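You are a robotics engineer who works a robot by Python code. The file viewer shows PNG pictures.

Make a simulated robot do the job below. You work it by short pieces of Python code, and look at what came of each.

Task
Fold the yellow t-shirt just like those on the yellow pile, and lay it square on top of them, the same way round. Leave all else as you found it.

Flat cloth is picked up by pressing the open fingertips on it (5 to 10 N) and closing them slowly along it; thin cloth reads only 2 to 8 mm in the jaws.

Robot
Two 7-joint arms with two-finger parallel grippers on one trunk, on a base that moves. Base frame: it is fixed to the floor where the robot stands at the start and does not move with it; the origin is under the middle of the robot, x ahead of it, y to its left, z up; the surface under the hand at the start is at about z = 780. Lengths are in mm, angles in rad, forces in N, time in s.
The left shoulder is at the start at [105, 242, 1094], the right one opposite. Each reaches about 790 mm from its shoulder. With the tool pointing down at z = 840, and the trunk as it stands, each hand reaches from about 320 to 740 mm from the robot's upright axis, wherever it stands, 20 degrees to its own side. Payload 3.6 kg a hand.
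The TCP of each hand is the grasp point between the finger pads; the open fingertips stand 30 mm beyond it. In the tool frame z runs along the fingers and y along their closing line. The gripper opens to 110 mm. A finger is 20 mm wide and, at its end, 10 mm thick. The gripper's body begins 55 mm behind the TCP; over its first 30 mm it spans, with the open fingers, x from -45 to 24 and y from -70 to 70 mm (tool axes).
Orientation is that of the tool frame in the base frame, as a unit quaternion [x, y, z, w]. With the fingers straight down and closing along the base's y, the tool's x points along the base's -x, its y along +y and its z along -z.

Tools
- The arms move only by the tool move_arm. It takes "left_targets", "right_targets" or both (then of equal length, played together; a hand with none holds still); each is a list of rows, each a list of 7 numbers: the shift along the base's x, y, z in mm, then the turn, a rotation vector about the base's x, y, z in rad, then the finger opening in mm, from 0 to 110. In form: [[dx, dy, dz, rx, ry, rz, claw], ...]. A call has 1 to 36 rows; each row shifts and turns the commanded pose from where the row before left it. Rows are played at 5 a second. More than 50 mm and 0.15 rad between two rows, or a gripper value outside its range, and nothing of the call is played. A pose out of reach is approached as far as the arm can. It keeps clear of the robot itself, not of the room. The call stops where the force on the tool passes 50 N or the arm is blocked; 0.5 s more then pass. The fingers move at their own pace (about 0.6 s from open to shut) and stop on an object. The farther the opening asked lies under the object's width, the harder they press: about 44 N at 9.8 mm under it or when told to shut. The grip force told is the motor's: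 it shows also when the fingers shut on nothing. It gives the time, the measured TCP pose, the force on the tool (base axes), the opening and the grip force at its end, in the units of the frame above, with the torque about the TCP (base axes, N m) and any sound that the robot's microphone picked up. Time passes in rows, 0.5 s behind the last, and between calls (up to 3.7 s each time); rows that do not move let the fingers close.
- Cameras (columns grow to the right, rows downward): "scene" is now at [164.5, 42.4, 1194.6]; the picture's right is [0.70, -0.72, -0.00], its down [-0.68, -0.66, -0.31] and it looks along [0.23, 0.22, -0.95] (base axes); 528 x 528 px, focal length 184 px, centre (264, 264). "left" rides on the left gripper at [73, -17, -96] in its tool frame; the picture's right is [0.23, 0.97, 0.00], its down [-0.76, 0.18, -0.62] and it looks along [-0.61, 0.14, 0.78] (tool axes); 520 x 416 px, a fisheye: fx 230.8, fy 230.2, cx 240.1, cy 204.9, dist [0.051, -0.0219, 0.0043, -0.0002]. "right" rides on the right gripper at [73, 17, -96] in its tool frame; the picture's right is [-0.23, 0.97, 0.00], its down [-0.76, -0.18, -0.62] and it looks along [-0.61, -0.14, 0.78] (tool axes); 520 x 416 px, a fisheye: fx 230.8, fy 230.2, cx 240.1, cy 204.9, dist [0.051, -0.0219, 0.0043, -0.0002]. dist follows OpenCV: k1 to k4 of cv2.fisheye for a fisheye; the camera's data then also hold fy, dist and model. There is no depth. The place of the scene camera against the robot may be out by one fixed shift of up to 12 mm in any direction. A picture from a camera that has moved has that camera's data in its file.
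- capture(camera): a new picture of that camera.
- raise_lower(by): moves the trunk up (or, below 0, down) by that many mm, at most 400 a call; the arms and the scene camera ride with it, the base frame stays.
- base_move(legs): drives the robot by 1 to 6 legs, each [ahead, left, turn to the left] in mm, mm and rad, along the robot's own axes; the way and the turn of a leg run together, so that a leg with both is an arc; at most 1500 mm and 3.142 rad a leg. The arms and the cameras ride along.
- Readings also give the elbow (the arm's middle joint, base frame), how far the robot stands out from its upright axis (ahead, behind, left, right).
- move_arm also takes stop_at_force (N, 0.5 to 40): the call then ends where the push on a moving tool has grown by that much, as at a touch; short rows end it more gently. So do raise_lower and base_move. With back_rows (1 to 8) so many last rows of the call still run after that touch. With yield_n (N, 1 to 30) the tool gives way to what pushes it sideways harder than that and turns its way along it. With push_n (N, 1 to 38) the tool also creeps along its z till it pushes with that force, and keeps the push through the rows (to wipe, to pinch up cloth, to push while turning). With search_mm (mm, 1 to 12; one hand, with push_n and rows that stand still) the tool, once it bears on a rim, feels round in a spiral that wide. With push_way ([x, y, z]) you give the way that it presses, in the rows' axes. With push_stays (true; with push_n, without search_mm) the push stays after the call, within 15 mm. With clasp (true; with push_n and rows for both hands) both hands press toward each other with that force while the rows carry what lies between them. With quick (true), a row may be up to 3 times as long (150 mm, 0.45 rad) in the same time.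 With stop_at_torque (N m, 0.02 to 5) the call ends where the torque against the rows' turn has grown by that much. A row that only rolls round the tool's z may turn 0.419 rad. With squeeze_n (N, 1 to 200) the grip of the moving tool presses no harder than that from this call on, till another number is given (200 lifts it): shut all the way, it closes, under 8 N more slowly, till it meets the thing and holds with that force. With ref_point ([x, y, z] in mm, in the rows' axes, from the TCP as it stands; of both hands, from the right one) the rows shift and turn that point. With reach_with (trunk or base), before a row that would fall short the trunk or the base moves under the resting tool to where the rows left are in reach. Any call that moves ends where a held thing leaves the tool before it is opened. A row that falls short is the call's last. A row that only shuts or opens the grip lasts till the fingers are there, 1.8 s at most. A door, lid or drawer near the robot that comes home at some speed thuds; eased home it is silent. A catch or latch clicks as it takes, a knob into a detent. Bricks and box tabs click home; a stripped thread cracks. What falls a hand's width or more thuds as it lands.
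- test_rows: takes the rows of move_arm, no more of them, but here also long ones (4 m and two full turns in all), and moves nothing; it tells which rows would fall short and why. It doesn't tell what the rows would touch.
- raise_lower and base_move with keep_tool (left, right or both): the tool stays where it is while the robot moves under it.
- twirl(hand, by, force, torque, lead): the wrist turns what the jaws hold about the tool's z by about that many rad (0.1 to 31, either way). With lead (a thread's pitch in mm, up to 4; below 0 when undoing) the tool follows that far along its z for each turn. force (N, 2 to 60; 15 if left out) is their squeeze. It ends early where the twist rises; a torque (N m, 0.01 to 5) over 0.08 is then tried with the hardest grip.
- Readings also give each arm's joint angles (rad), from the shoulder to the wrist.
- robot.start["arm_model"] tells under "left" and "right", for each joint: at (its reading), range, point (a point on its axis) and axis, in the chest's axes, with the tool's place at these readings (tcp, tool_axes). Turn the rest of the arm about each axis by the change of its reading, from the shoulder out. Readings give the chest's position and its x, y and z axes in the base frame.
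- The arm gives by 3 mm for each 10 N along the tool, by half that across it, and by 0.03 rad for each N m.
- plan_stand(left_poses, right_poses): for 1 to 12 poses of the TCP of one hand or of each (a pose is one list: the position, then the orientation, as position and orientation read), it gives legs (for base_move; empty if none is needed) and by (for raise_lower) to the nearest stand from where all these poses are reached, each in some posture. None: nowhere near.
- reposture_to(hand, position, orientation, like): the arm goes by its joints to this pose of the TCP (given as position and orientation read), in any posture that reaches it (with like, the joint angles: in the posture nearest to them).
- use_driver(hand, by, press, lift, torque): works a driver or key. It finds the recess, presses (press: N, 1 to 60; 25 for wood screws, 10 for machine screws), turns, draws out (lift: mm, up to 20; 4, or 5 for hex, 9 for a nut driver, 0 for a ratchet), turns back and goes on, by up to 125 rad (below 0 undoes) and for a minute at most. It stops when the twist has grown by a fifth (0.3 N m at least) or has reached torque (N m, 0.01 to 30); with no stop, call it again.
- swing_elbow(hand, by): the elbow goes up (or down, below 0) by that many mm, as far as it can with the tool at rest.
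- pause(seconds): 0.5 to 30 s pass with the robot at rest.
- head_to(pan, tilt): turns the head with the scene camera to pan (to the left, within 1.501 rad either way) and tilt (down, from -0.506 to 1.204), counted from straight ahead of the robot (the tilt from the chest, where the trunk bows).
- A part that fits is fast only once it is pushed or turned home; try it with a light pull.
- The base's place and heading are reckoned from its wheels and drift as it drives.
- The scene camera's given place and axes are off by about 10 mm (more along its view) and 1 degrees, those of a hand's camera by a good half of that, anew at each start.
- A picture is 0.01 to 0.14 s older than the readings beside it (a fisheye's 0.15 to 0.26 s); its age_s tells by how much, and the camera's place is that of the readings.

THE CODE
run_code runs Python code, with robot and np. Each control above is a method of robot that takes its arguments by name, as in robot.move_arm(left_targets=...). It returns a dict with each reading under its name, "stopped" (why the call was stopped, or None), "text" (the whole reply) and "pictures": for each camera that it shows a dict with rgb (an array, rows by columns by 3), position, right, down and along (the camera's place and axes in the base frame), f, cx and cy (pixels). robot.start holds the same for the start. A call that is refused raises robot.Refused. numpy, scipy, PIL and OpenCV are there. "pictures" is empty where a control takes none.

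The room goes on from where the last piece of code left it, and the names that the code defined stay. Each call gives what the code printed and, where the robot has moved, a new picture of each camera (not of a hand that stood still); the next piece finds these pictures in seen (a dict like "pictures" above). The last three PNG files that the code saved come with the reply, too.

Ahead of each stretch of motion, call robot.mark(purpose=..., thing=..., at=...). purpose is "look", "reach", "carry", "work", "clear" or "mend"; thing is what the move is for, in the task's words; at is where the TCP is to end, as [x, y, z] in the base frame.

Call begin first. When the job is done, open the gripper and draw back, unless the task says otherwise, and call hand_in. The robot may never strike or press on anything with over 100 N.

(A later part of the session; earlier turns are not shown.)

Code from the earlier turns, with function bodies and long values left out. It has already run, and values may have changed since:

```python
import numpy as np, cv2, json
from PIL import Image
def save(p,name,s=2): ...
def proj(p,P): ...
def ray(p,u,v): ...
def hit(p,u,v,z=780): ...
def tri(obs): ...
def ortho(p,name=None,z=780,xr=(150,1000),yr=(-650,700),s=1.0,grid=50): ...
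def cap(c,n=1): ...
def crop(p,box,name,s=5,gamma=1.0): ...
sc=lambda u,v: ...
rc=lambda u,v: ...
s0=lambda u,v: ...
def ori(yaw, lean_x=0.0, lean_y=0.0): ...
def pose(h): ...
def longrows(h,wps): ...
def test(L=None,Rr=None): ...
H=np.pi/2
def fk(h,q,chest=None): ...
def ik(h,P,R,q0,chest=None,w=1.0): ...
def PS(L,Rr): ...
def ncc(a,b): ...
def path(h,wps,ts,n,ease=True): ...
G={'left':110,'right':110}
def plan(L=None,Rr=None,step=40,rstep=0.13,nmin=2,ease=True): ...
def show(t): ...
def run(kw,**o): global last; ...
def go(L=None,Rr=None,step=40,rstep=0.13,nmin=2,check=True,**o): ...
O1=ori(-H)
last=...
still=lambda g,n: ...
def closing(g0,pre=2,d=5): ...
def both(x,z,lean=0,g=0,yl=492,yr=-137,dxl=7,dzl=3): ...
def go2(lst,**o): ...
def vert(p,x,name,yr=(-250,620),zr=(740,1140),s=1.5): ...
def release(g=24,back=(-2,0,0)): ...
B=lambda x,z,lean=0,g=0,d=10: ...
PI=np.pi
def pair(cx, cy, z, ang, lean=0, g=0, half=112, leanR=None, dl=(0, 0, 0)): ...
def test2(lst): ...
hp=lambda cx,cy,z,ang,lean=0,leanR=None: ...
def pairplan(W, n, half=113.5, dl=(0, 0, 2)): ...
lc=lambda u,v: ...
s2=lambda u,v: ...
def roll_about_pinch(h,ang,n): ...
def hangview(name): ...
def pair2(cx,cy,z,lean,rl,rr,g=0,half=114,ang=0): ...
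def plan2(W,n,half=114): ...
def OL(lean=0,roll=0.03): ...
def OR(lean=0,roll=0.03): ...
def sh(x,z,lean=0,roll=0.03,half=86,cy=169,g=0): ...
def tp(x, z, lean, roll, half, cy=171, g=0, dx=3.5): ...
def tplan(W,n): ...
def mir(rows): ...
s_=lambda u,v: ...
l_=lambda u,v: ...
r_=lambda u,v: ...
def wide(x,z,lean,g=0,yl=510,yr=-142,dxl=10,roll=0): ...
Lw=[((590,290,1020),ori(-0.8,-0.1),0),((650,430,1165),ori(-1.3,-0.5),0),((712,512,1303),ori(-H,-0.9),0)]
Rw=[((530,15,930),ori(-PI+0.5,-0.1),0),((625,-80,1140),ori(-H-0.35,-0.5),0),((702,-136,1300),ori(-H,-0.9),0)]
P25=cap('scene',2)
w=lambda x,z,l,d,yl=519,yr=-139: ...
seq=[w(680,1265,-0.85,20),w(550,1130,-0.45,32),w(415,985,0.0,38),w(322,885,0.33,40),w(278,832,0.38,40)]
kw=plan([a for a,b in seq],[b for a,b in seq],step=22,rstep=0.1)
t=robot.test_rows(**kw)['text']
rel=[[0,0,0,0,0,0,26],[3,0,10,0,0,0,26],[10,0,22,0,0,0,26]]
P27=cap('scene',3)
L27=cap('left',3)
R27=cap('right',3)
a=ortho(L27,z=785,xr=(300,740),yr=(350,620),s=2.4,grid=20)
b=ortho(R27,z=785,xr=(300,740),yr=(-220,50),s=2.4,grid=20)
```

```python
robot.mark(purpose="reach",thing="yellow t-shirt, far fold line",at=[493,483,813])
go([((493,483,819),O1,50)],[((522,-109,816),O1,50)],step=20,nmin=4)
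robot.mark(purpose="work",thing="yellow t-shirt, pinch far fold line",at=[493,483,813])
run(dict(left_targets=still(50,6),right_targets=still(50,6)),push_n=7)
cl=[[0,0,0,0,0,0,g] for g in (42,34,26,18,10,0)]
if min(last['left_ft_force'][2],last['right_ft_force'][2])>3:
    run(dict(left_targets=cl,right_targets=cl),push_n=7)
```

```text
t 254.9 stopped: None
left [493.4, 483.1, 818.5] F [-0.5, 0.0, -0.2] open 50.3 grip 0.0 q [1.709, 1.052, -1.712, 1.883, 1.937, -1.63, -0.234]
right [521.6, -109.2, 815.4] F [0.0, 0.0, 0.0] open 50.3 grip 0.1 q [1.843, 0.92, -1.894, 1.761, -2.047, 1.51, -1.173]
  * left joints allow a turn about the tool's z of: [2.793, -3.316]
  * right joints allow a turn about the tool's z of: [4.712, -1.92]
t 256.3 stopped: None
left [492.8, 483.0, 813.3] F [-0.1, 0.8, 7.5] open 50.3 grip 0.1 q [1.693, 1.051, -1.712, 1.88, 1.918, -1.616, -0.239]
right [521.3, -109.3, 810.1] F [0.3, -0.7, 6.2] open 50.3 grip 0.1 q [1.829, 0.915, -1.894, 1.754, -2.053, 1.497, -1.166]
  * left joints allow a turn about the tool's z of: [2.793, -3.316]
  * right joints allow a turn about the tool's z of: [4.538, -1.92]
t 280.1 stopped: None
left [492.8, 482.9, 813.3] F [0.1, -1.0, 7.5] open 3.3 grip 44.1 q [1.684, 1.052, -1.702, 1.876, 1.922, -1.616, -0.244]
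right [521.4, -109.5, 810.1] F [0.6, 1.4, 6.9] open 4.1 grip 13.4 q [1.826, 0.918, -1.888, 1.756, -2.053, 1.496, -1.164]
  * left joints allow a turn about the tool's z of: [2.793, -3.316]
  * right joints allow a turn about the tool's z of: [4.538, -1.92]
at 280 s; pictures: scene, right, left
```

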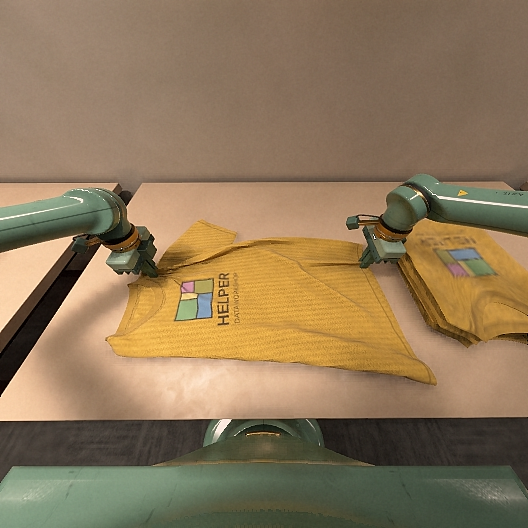

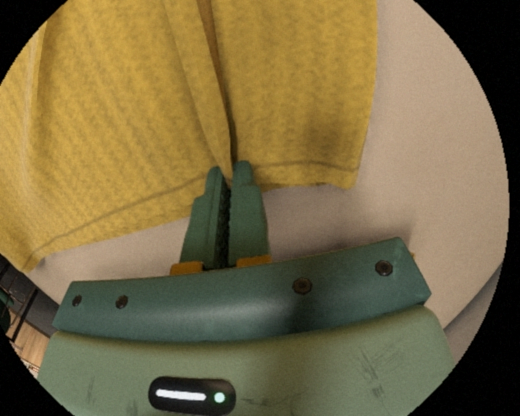

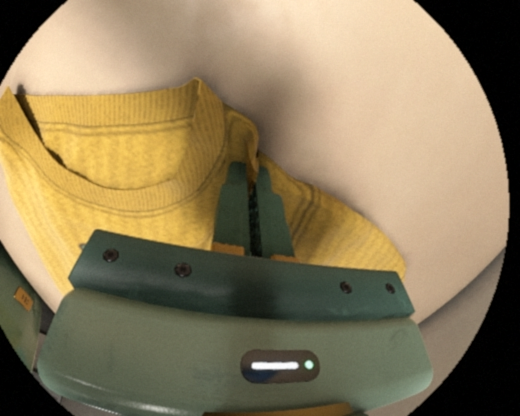

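```python
w=lambda x,z,l,d=2,yl=494,yr=-130: wide(x,z,l,0,yl,yr,d)
up=[w(515,880,0,-22,487,-118),w(480,1100,-0.25,-5,493,-129),w(430,1320,-0.6)]
for x0,l0 in [(280,-0.6),(280,-0.4),(300,-0.5)]:
    dn=[w(x0,1305,l0),w(x0+20,1176,l0+0.15),w(480,1005,-0.1),w(620,868,0.05),w(668,823,0.1)]
    print(x0,l0,test2(up+dn))
```

```text
280 -0.6 left hand would fall short: row 4, 5, 6 (row 4: joint 1, 5 at its end (1 is at the shoulder); short by 133.0 mm and 0.0 rad; another posture of the arm reaches the last pose; with reach_with the robot looks for a place from which the rows are in reach)
right hand would fall short: row 4 (row 4: joint 1, 6 at its end (1 is at the shoulder); short by 39.0 mm and 0.0 rad; another posture of the arm reaches the last pose; with reach_with the robot looks for a place from which the rows are in reach)
280 -0.4 left hand would fall short: row 4, 5, 6 (row 4: joint 1, 5 at its end (1 is at the shoulder); short by 140.0 mm and 0.192 rad; another posture of the arm reaches the last pose; with reach_with the robot looks for a place from which the rows are in reach)
right hand would fall short: row 4, 5 (row 4: joint 1, 6 at its end (1 is at the shoulder); short by 67.0 mm and 0.087 rad; another posture of the arm reaches the last pose; with reach_with the robot looks for a place from which the rows are in reach)
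300 -0.5 left hand would fall short: row 4, 5, 6 (row 4: joint 1, 5 at its end (1 is at the shoulder); short by 118.0 mm and 0.087 rad; another posture of the arm reaches the last pose; with reach_with the robot looks for a place from which the rows are in reach)
right hand would fall short: row 4 (row 4: joint 1, 6 at its end (1 is at the shoulder); short by 36.0 mm and 0.035 rad; another posture of the arm reaches the last pose; with reach_with the robot looks for a place from which the rows are in reach)
at 280 s; pictures: scene
```

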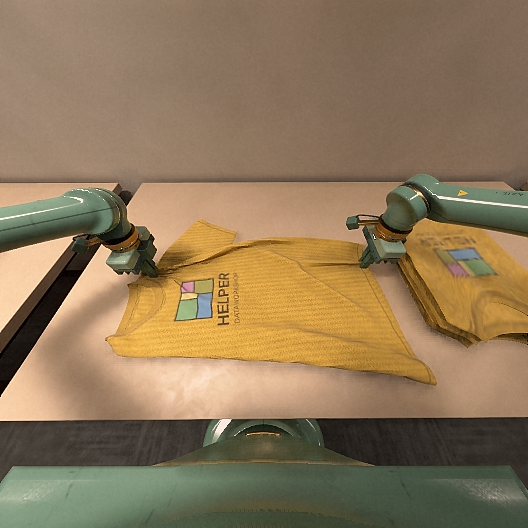

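```python
robot.mark(purpose="work",thing="yellow t-shirt, fold far side under",at=[442,494,1323])
up=[w(515,880,0,-22,487,-118),w(480,1100,-0.25,-5,493,-129),w(440,1320,-0.6)]
go2(up,step=24)
P28=cap('scene',2); save(P28,'a.png')
```

```text
t 285.0 stopped: None
left [442.1, 494.3, 1320.1] F [-0.6, -1.4, -2.1] open 3.3 grip 44.1 q [2.806, 0.946, -1.513, 1.637, 2.822, -2.501, 0.159]
right [440.1, -129.1, 1316.0] F [-0.1, 1.2, 0.2] open 4.1 grip 13.2 q [2.864, 0.935, -1.599, 1.663, -2.173, 2.4, -1.709]
  * left joints allow a turn about the tool's z of: [3.142, -2.967]
  * right joints allow a turn about the tool's z of: [5.061, -1.222]
at 286 s; pictures: scene, right, left, a.png
```

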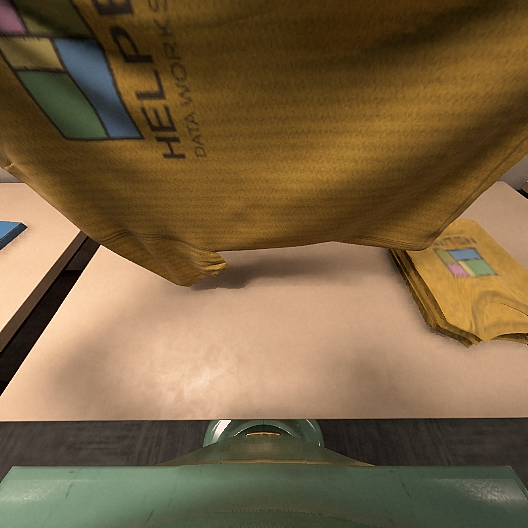

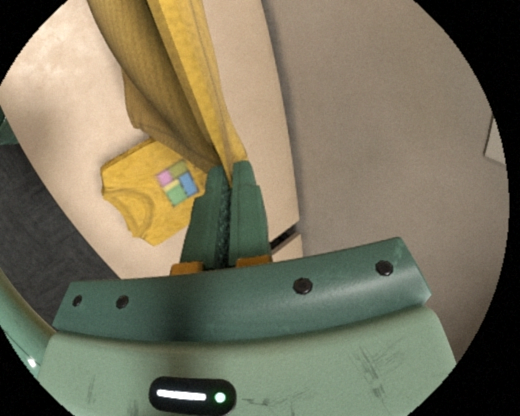

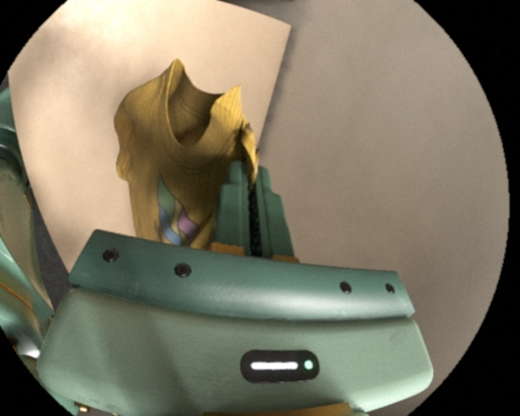

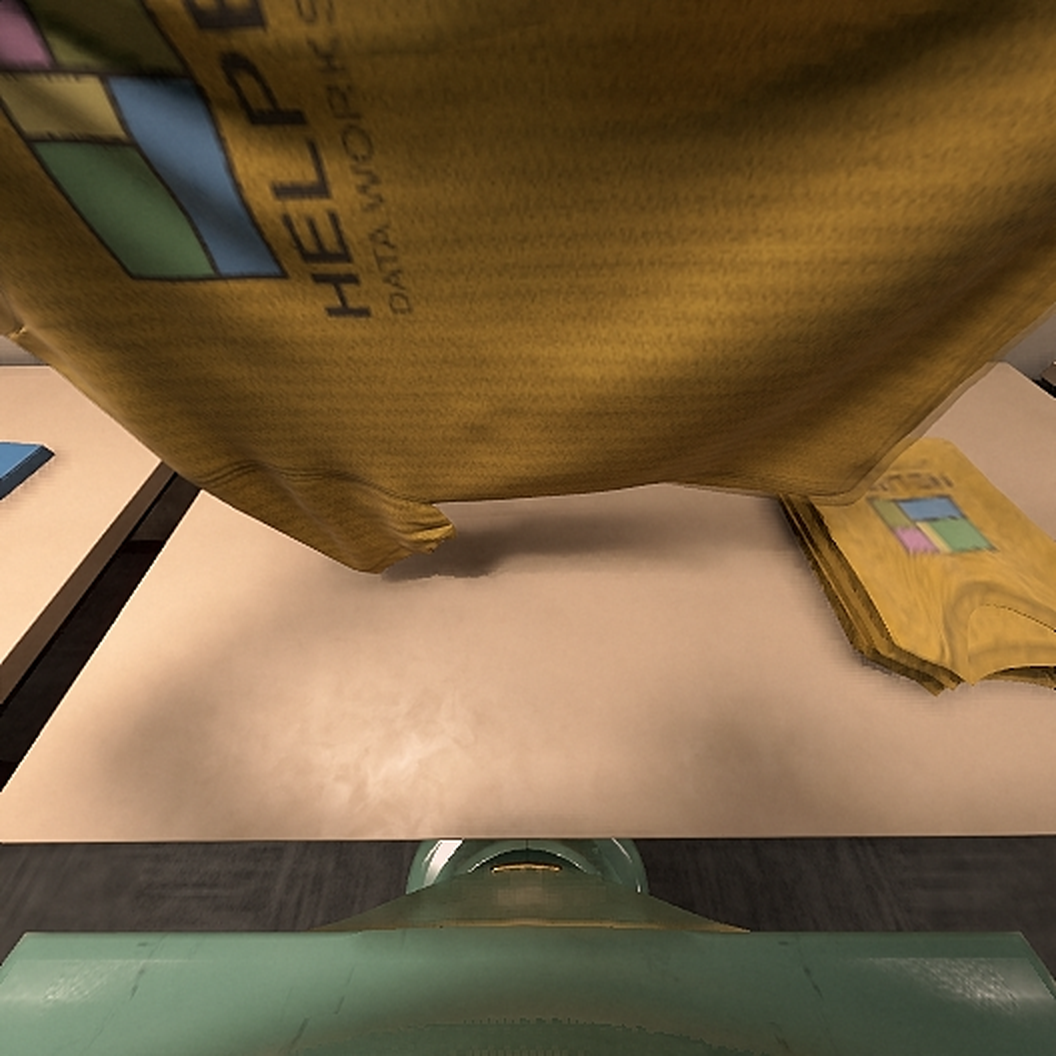

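```python
robot.mark(purpose="carry",thing="yellow t-shirt",at=[200,494,1320])
last=robot.base_move(legs=[[-240,0,0]]); show(last); print(last['robot x, y, heading'])
P29=cap('scene',1); save(P29,'a.png',1.5)
```

```text
t 288.4 stopped: None
left [205.3, 493.9, 1319.1] F [-0.4, -1.9, -1.8] open 3.3 grip 44.2 q [2.805, 0.946, -1.515, 1.637, 2.822, -2.501, 0.159]
right [203.6, -129.5, 1315.4] F [-0.1, 2.0, -0.4] open 4.1 grip 13.4 q [2.862, 0.937, -1.599, 1.665, -2.173, 2.398, -1.707]
[-239.6, 180.1, -0.0]
at 289 s; pictures: scene, right, left, a.png
```

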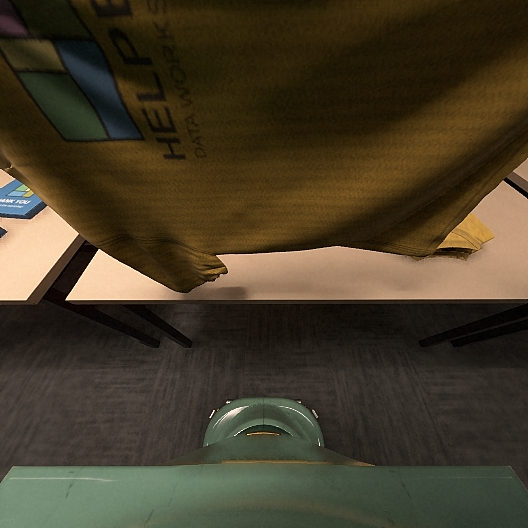

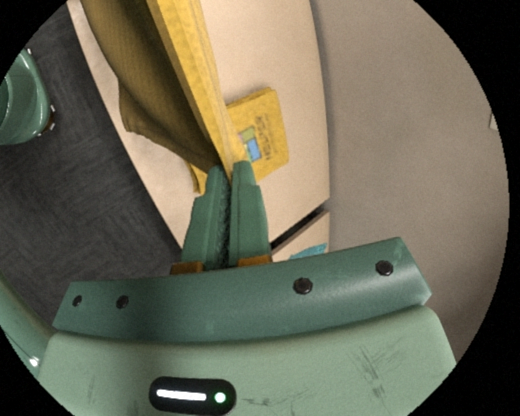

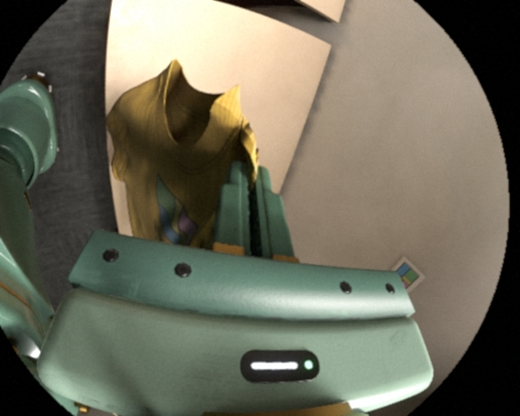

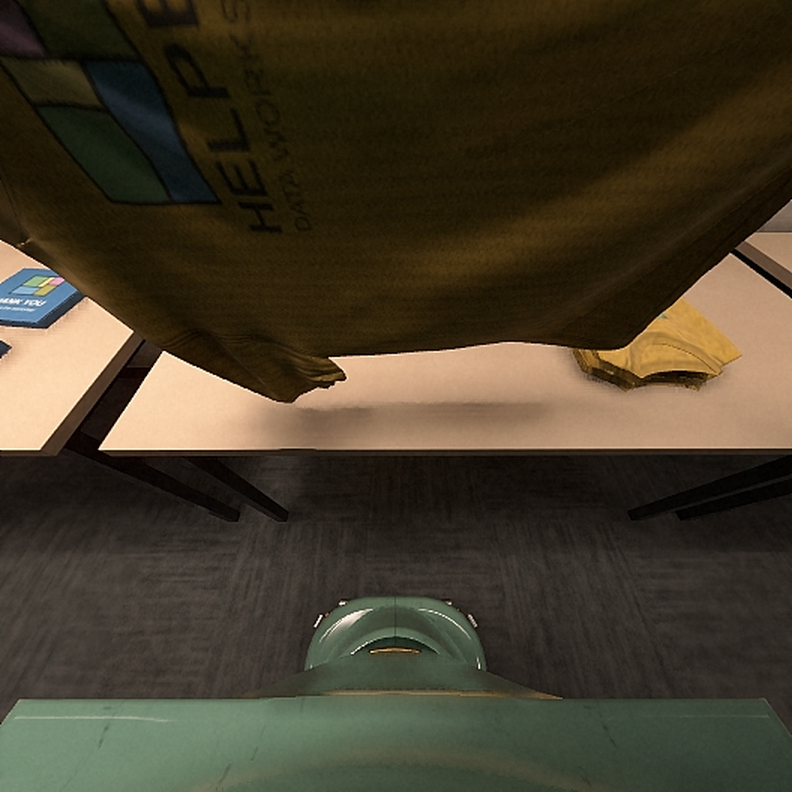

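```python
last=robot.pause(seconds=1.5)
robot.mark(purpose="work",thing="yellow t-shirt, fold far side under",at=[432,494,1053])
ok=go2([w(222,1282,-0.55),w(320,1165,-0.4),w(430,1050,-0.22)],step=18)
if ok:
    P30=cap('scene',2); save(P30,'a.png')
    last=robot.base_move(legs=[[240,0,0]],keep_tool='both'); show(last); print(last['robot x, y, heading'])
```

```text
t 298.4 stopped: None
left [431.4, 494.5, 1051.8] F [-0.4, -1.3, -1.1] open 3.3 grip 44.4 q [1.998, 0.649, -1.401, 1.077, 2.18, -2.082, -0.442]
right [429.6, -129.6, 1049.3] F [0.0, 1.4, 0.4] open 4.1 grip 12.4 q [2.135, 0.642, -1.682, 1.094, -2.082, 1.901, -1.733]
  * left joints allow a turn about the tool's z of: [2.967, -3.84]
  * right joints allow a turn about the tool's z of: [5.061, -1.222]
t 305.4 stopped: None
left [438.4, 492.1, 1052.9] F [-0.6, -1.4, -0.9] open 3.3 grip 44.1 q [2.203, 1.271, -1.473, 2.201, 2.525, -2.176, 0.147]
right [433.8, -132.0, 1049.7] F [-0.2, 1.4, -0.1] open 4.1 grip 13.5 q [2.293, 1.244, -1.583, 2.22, -2.087, 2.11, -1.306]
[7.3, 178.2, -0.008]
at 306 s; pictures: scene, right, left, a.png
```

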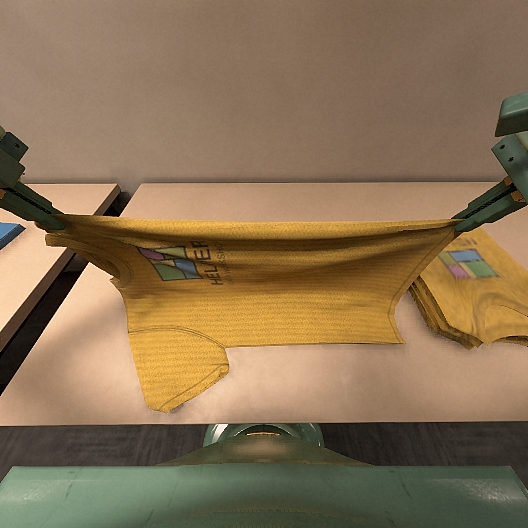

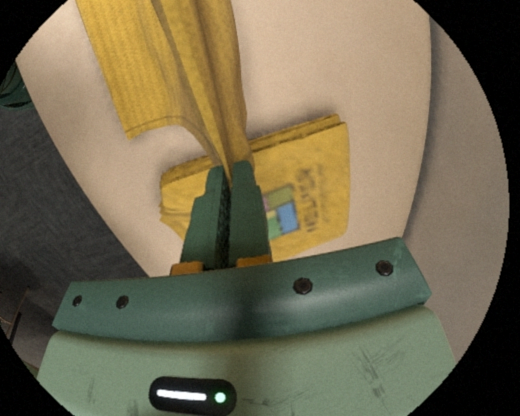

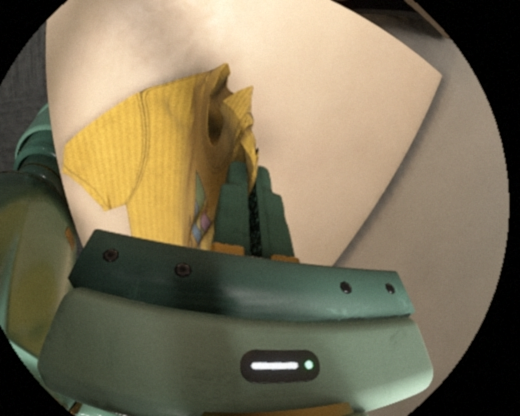

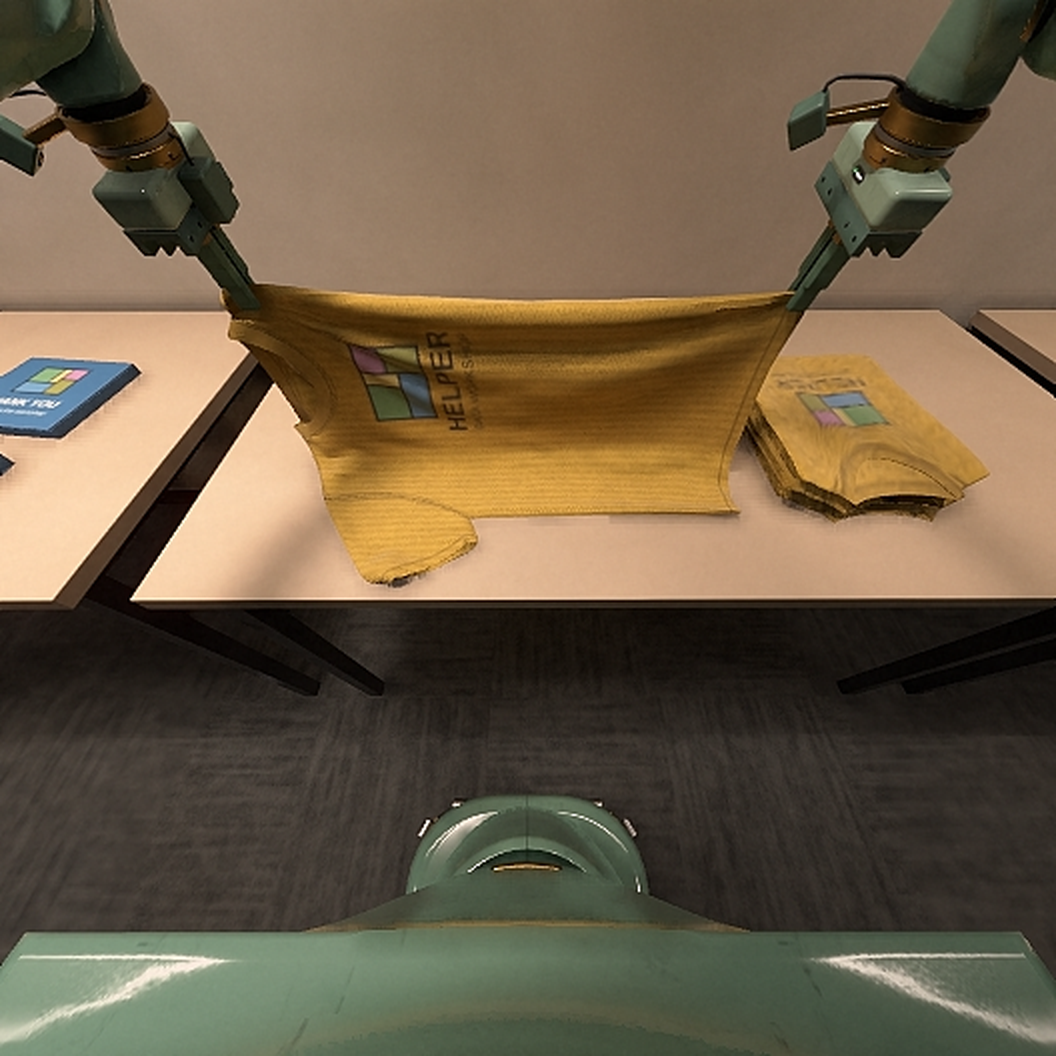

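```python
show(last); print(G, last['robot x, y, heading'], last['chest position'])
P31=cap('scene',3); L31=cap('left',3); R31=cap('right',3)
ortho(P31,'a.png',z=784,xr=(150,700),yr=(-300,650),s=1.4)
crop(P31,(115,315,245,425),'b.png',8,0.8)
a=np.asarray(L31['rgb'])[30:280,50:330]; b=np.asarray(R31['rgb'])[0:250,60:340]
Image.fromarray(np.hstack([a,b])).resize((1568,700),Image.BICUBIC).save('c.png')
```

```text
t 305.4 stopped: None
left [438.4, 492.1, 1052.9] F [-0.6, -1.4, -0.9] open 3.3 grip 44.1 q [2.203, 1.271, -1.473, 2.201, 2.525, -2.176, 0.147]
right [433.8, -132.0, 1049.7] F [-0.2, 1.4, -0.1] open 4.1 grip 13.5 q [2.293, 1.244, -1.583, 2.22, -2.087, 2.11, -1.306]
{'left': 0.0, 'right': 0.0} [7.3, 178.2, -0.008] [94.8, 175.8, 1098.1]
at 306 s; pictures: a.png, b.png, c.png
```

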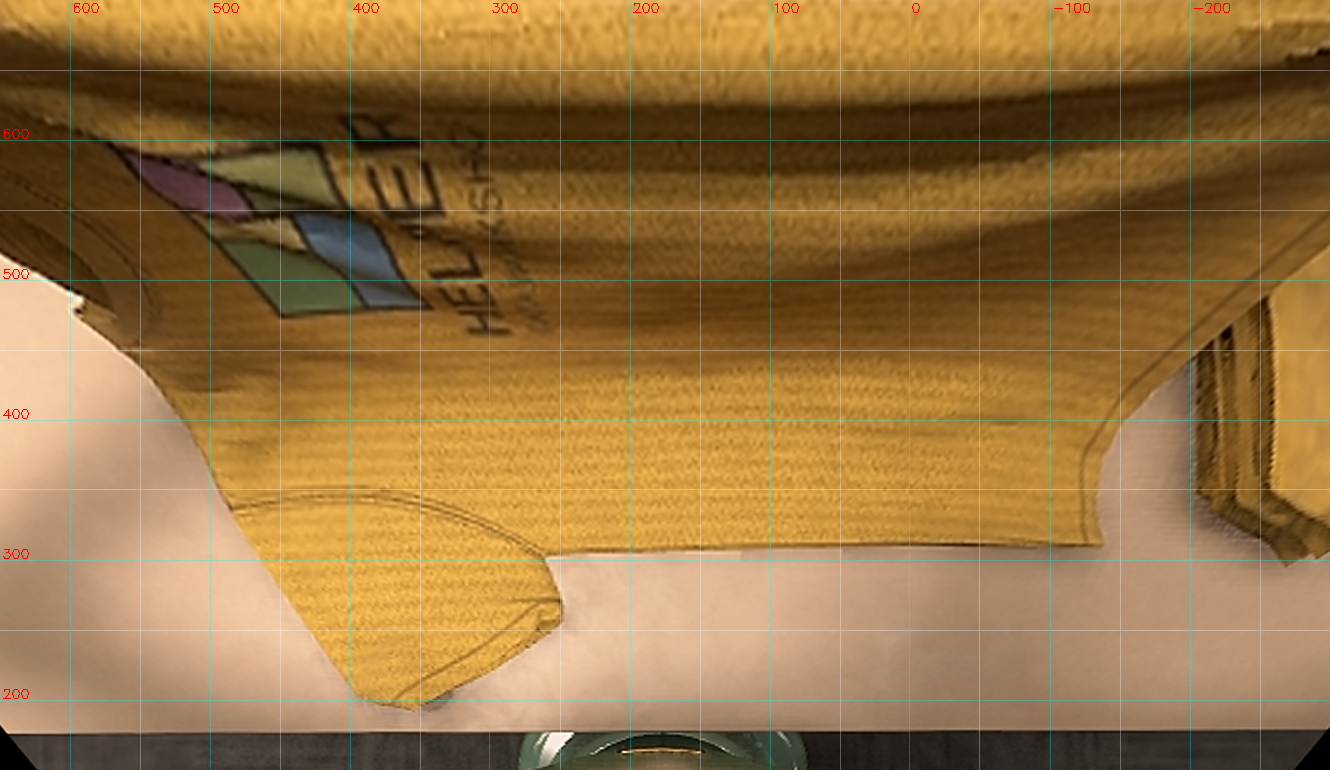

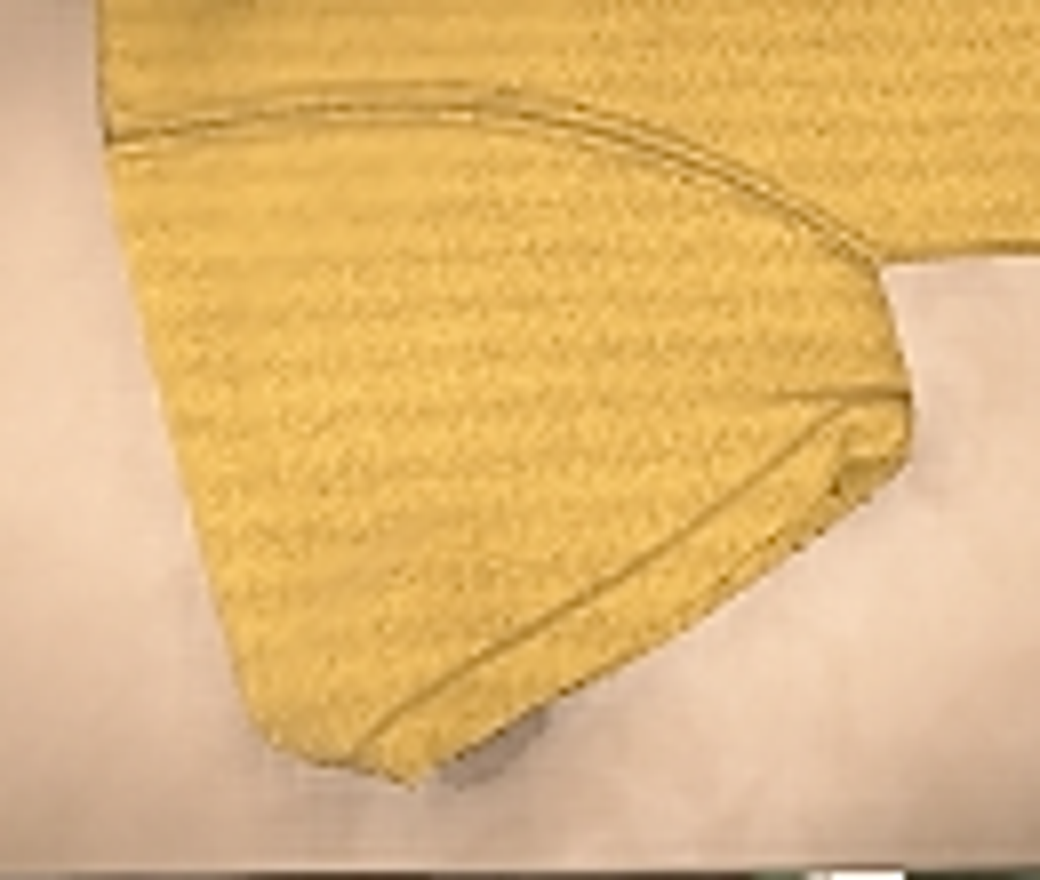

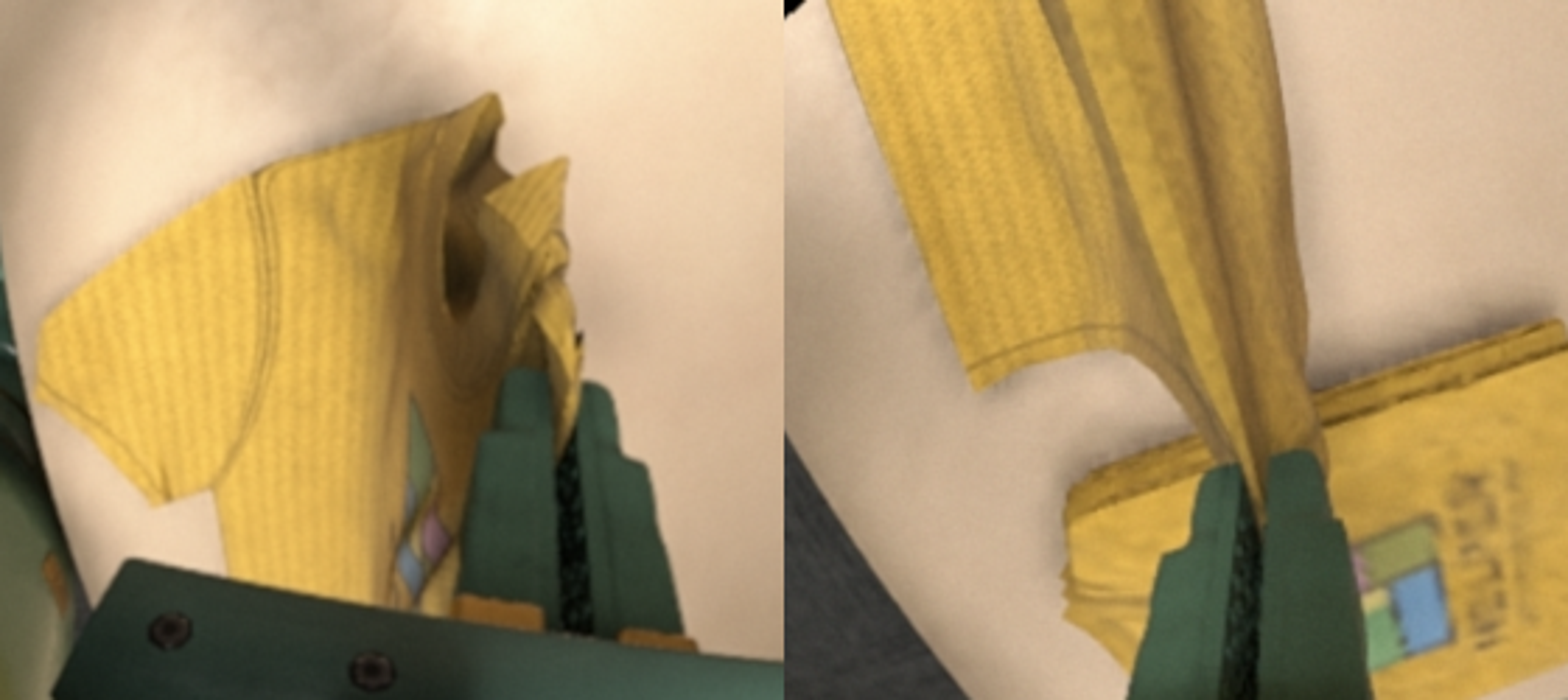

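```python
w=lambda x,z,l,d=3,yl=493,yr=-131: wide(x,z,l,0,yl,yr,d)
robot.mark(purpose="work",thing="yellow t-shirt, fold far side under",at=[693,493,826])
ok=go2([w(440,1030,-0.18),w(555,912,-0.05),w(640,845,0.02),w(690,823,0.02)],step=16)
if ok:
    P32=cap('scene',3); ortho(P32,'a.png',z=786)
```

```text
t 311.0 stopped: None
left [692.5, 492.7, 826.3] F [-0.4, -1.3, -0.3] open 3.3 grip 43.7 q [1.639, 0.417, -1.426, 0.597, 1.993, -1.812, -0.824]
right [689.3, -130.8, 823.0] F [-0.3, 1.1, 0.8] open 4.1 grip 13.1 q [1.719, 0.394, -1.726, 0.609, -1.97, 1.693, -1.881]
  * left joints allow a turn about the tool's z of: [2.094, -3.84]
  * right joints allow a turn about the tool's z of: [5.061, -1.047]
at 311 s; pictures: scene, right, left, a.png
```

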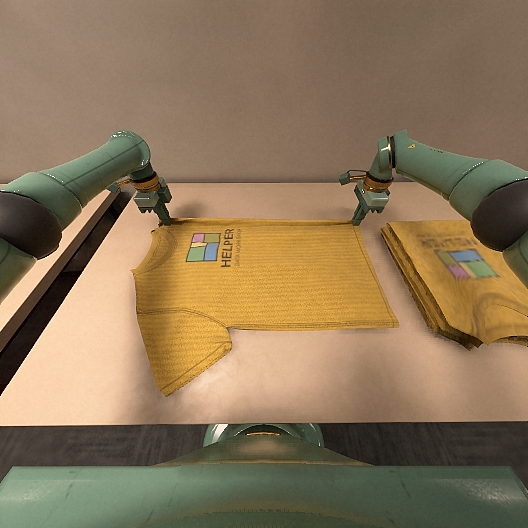

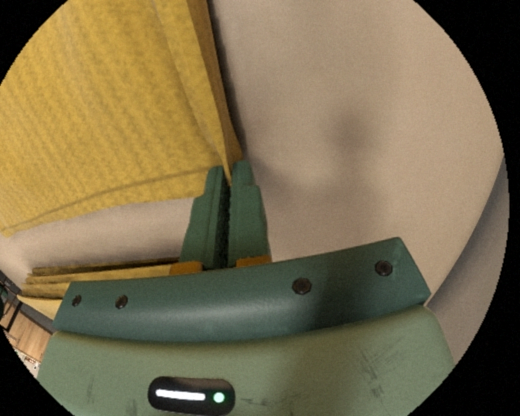

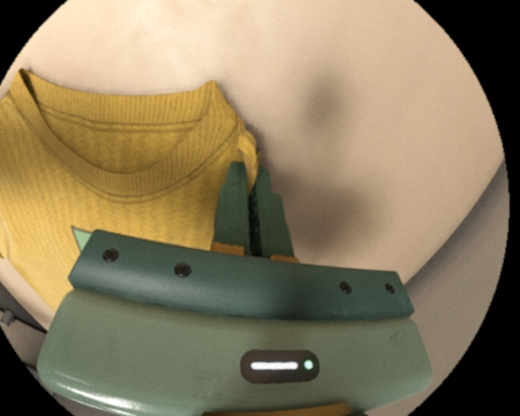

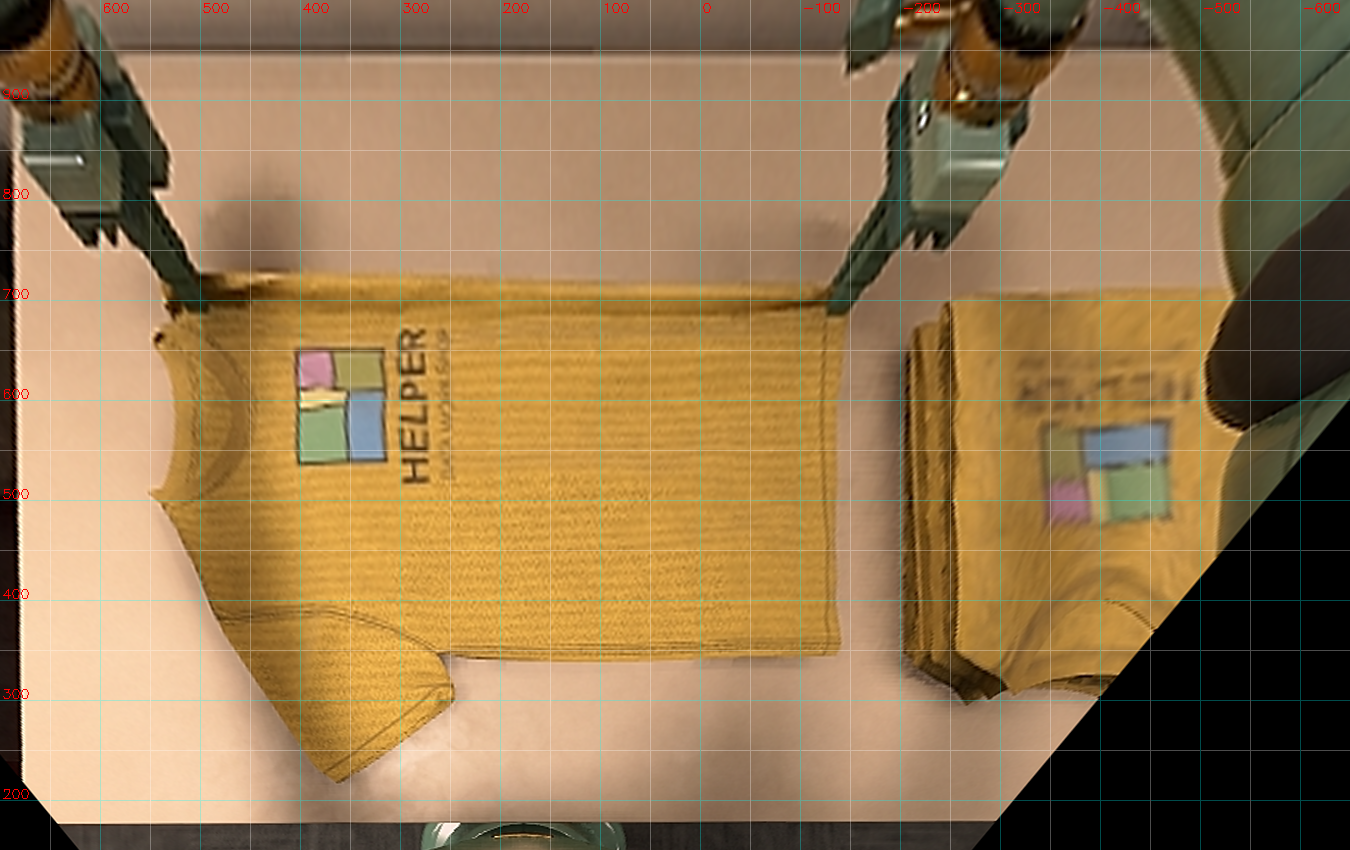

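```python
p=cap('scene',3); save(p,'s.png',2)
```

```text
at 311 s; pictures: s.png
```

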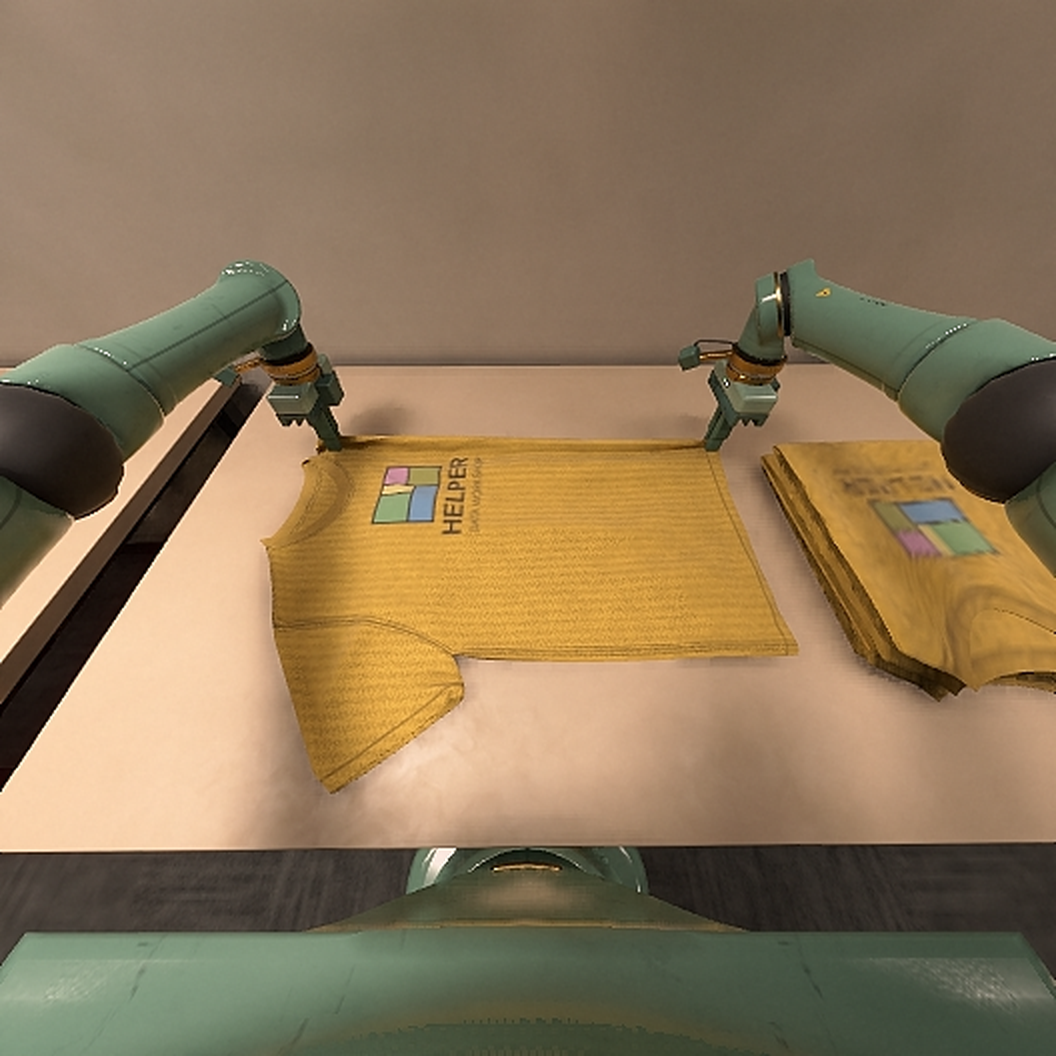

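```python
pl=cap('left',2); pr=cap('right',2)
save(pl,'l.png',2); save(pr,'r.png',2)
ortho(p,'o.png',z=785,xr=(150,850),yr=(-300,700),s=1.2)
print(pose('left'),pose('right'),G)
```

```text
(array([692.5, 492.7, 826.3]), Rotation.from_matrix(array([[ 1.41328851e-03,  9.99803238e-01, -1.97860391e-02],
                            [ 9.99999001e-01, -1.41328851e-03,  1.39830665e-05],
                            [-1.39830665e-05, -1.97860391e-02, -9.99804237e-01]]))) (array([ 689.3, -130.8,  823. ]), Rotation.from_matrix(array([[ 4.50083265e-05,  9.99774958e-01, -2.12139246e-02],
                            [ 9.99990998e-01,  4.50083265e-05,  4.24278492e-03],
                            [ 4.24278492e-03, -2.12139246e-02, -9.99765957e-01]]))) {'left': 0.0, 'right': 0.0}
at 311 s; pictures: l.png, r.png, o.png
```

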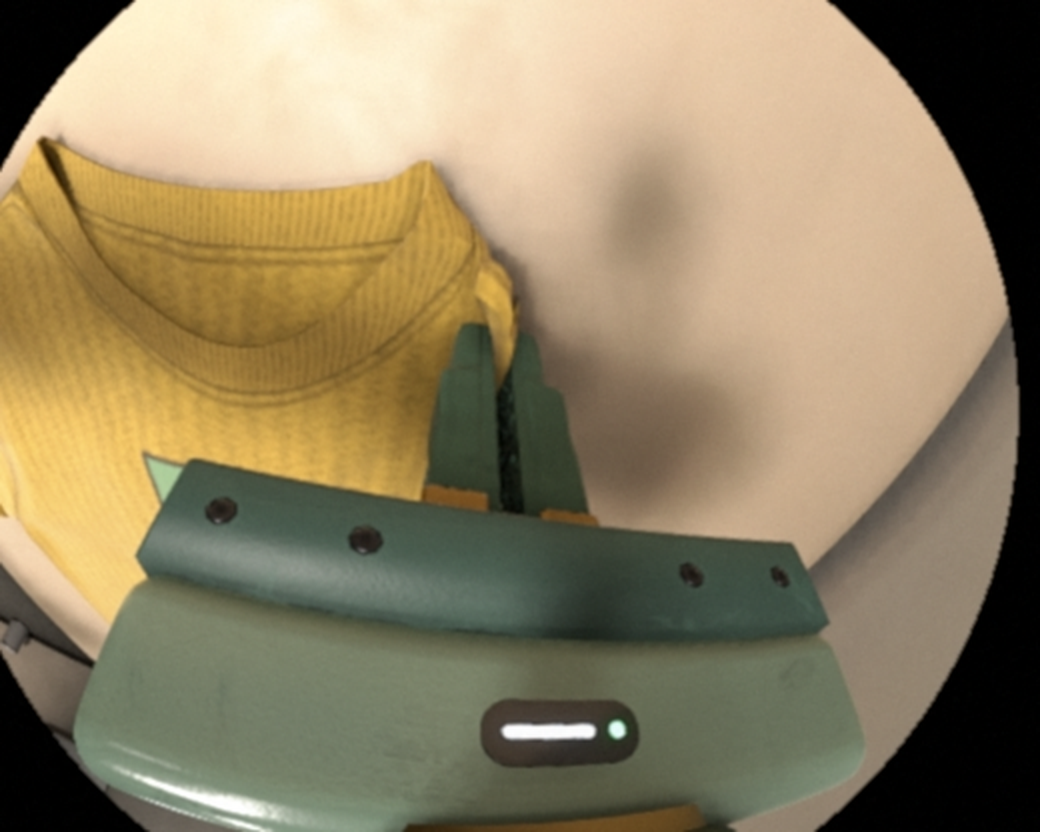

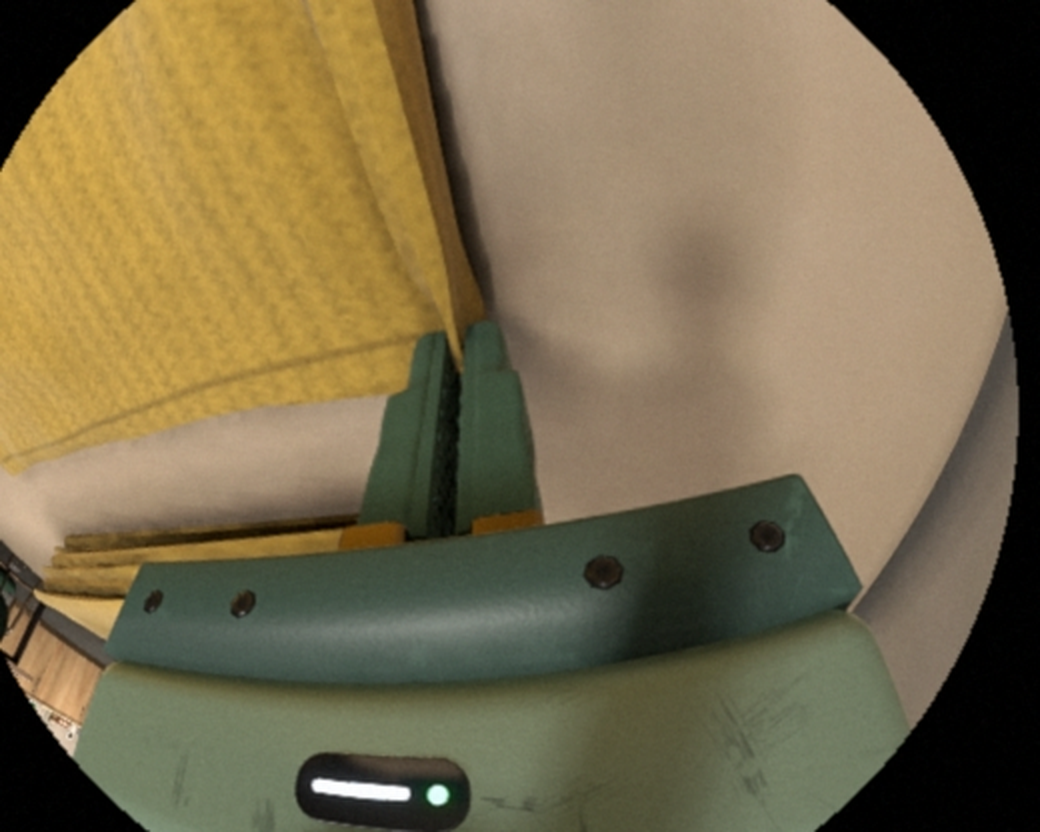

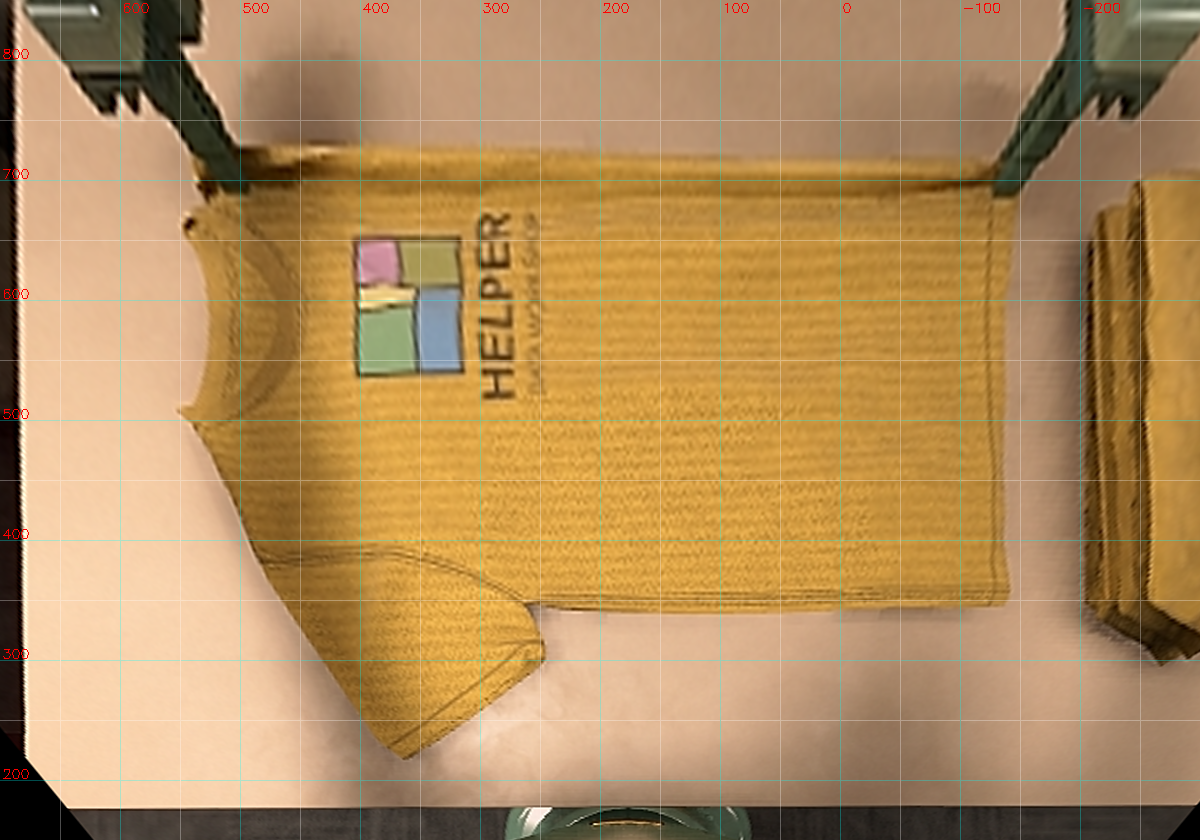

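```python
robot.mark(purpose='clear',thing='yellow t-shirt, far side fold',at=[694,493,854])
rows=release(24,(1,0,0))
print(robot.test_rows(left_targets=rows,right_targets=rows)['text'][:400])
run(dict(left_targets=rows,right_targets=rows))
robot.mark(purpose='reach',thing='yellow t-shirt, near side fold line',at=[459,488,872])
go([((600,491,885),O1,50),((459,488,875),O1,50)],[((600,-127,882),O1,50),((459,-120,872),O1,50)])
p=cap('scene',3); ortho(p,'o.png',z=785,xr=(150,850),yr=(-300,700),s=1.2)
pl=cap('left',2); pr=cap('right',2)
ortho(pl,'ol.png',z=785,xr=(300,800),yr=(250,650),s=2); ortho(pr,'or.png',z=785,xr=(300,800),yr=(-250,150),s=2)
```

```text
every row is in reach
t 312.7 stopped: None
left [694.7, 492.8, 853.8] F [-0.3, -0.1, -0.1] open 24.4 grip 0.0 q [1.681, 0.424, -1.41, 0.614, 2.023, -1.887, -0.782]
right [691.7, -131.3, 850.4] F [-0.2, 0.0, 0.5] open 24.1 grip 0.0 q [1.773, 0.403, -1.742, 0.628, -1.974, 1.749, -1.899]
  * left joints allow a turn about the tool's z of: [2.269, -3.84]
  * right joints allow a turn about the tool's z of: [5.061, -1.047]
t 314.5 stopped: None
left [459.0, 487.6, 874.7] F [-0.2, -0.1, -0.1] open 49.6 grip 0.1 q [1.702, 1.192, -1.536, 2.093, 2.091, -1.857, -0.079]
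right [459.0, -119.9, 872.4] F [-0.6, 0.1, 0.6] open 50.0 grip 0.0 q [1.859, 1.134, -1.73, 2.098, -2.161, 1.754, -1.152]
  * left joints allow a turn about the tool's z of: [2.967, -3.142]
  * right joints allow a turn about the tool's z of: [4.538, -1.92]
at 314 s; pictures: scene, right, left, o.png, ol.png, or.png
```

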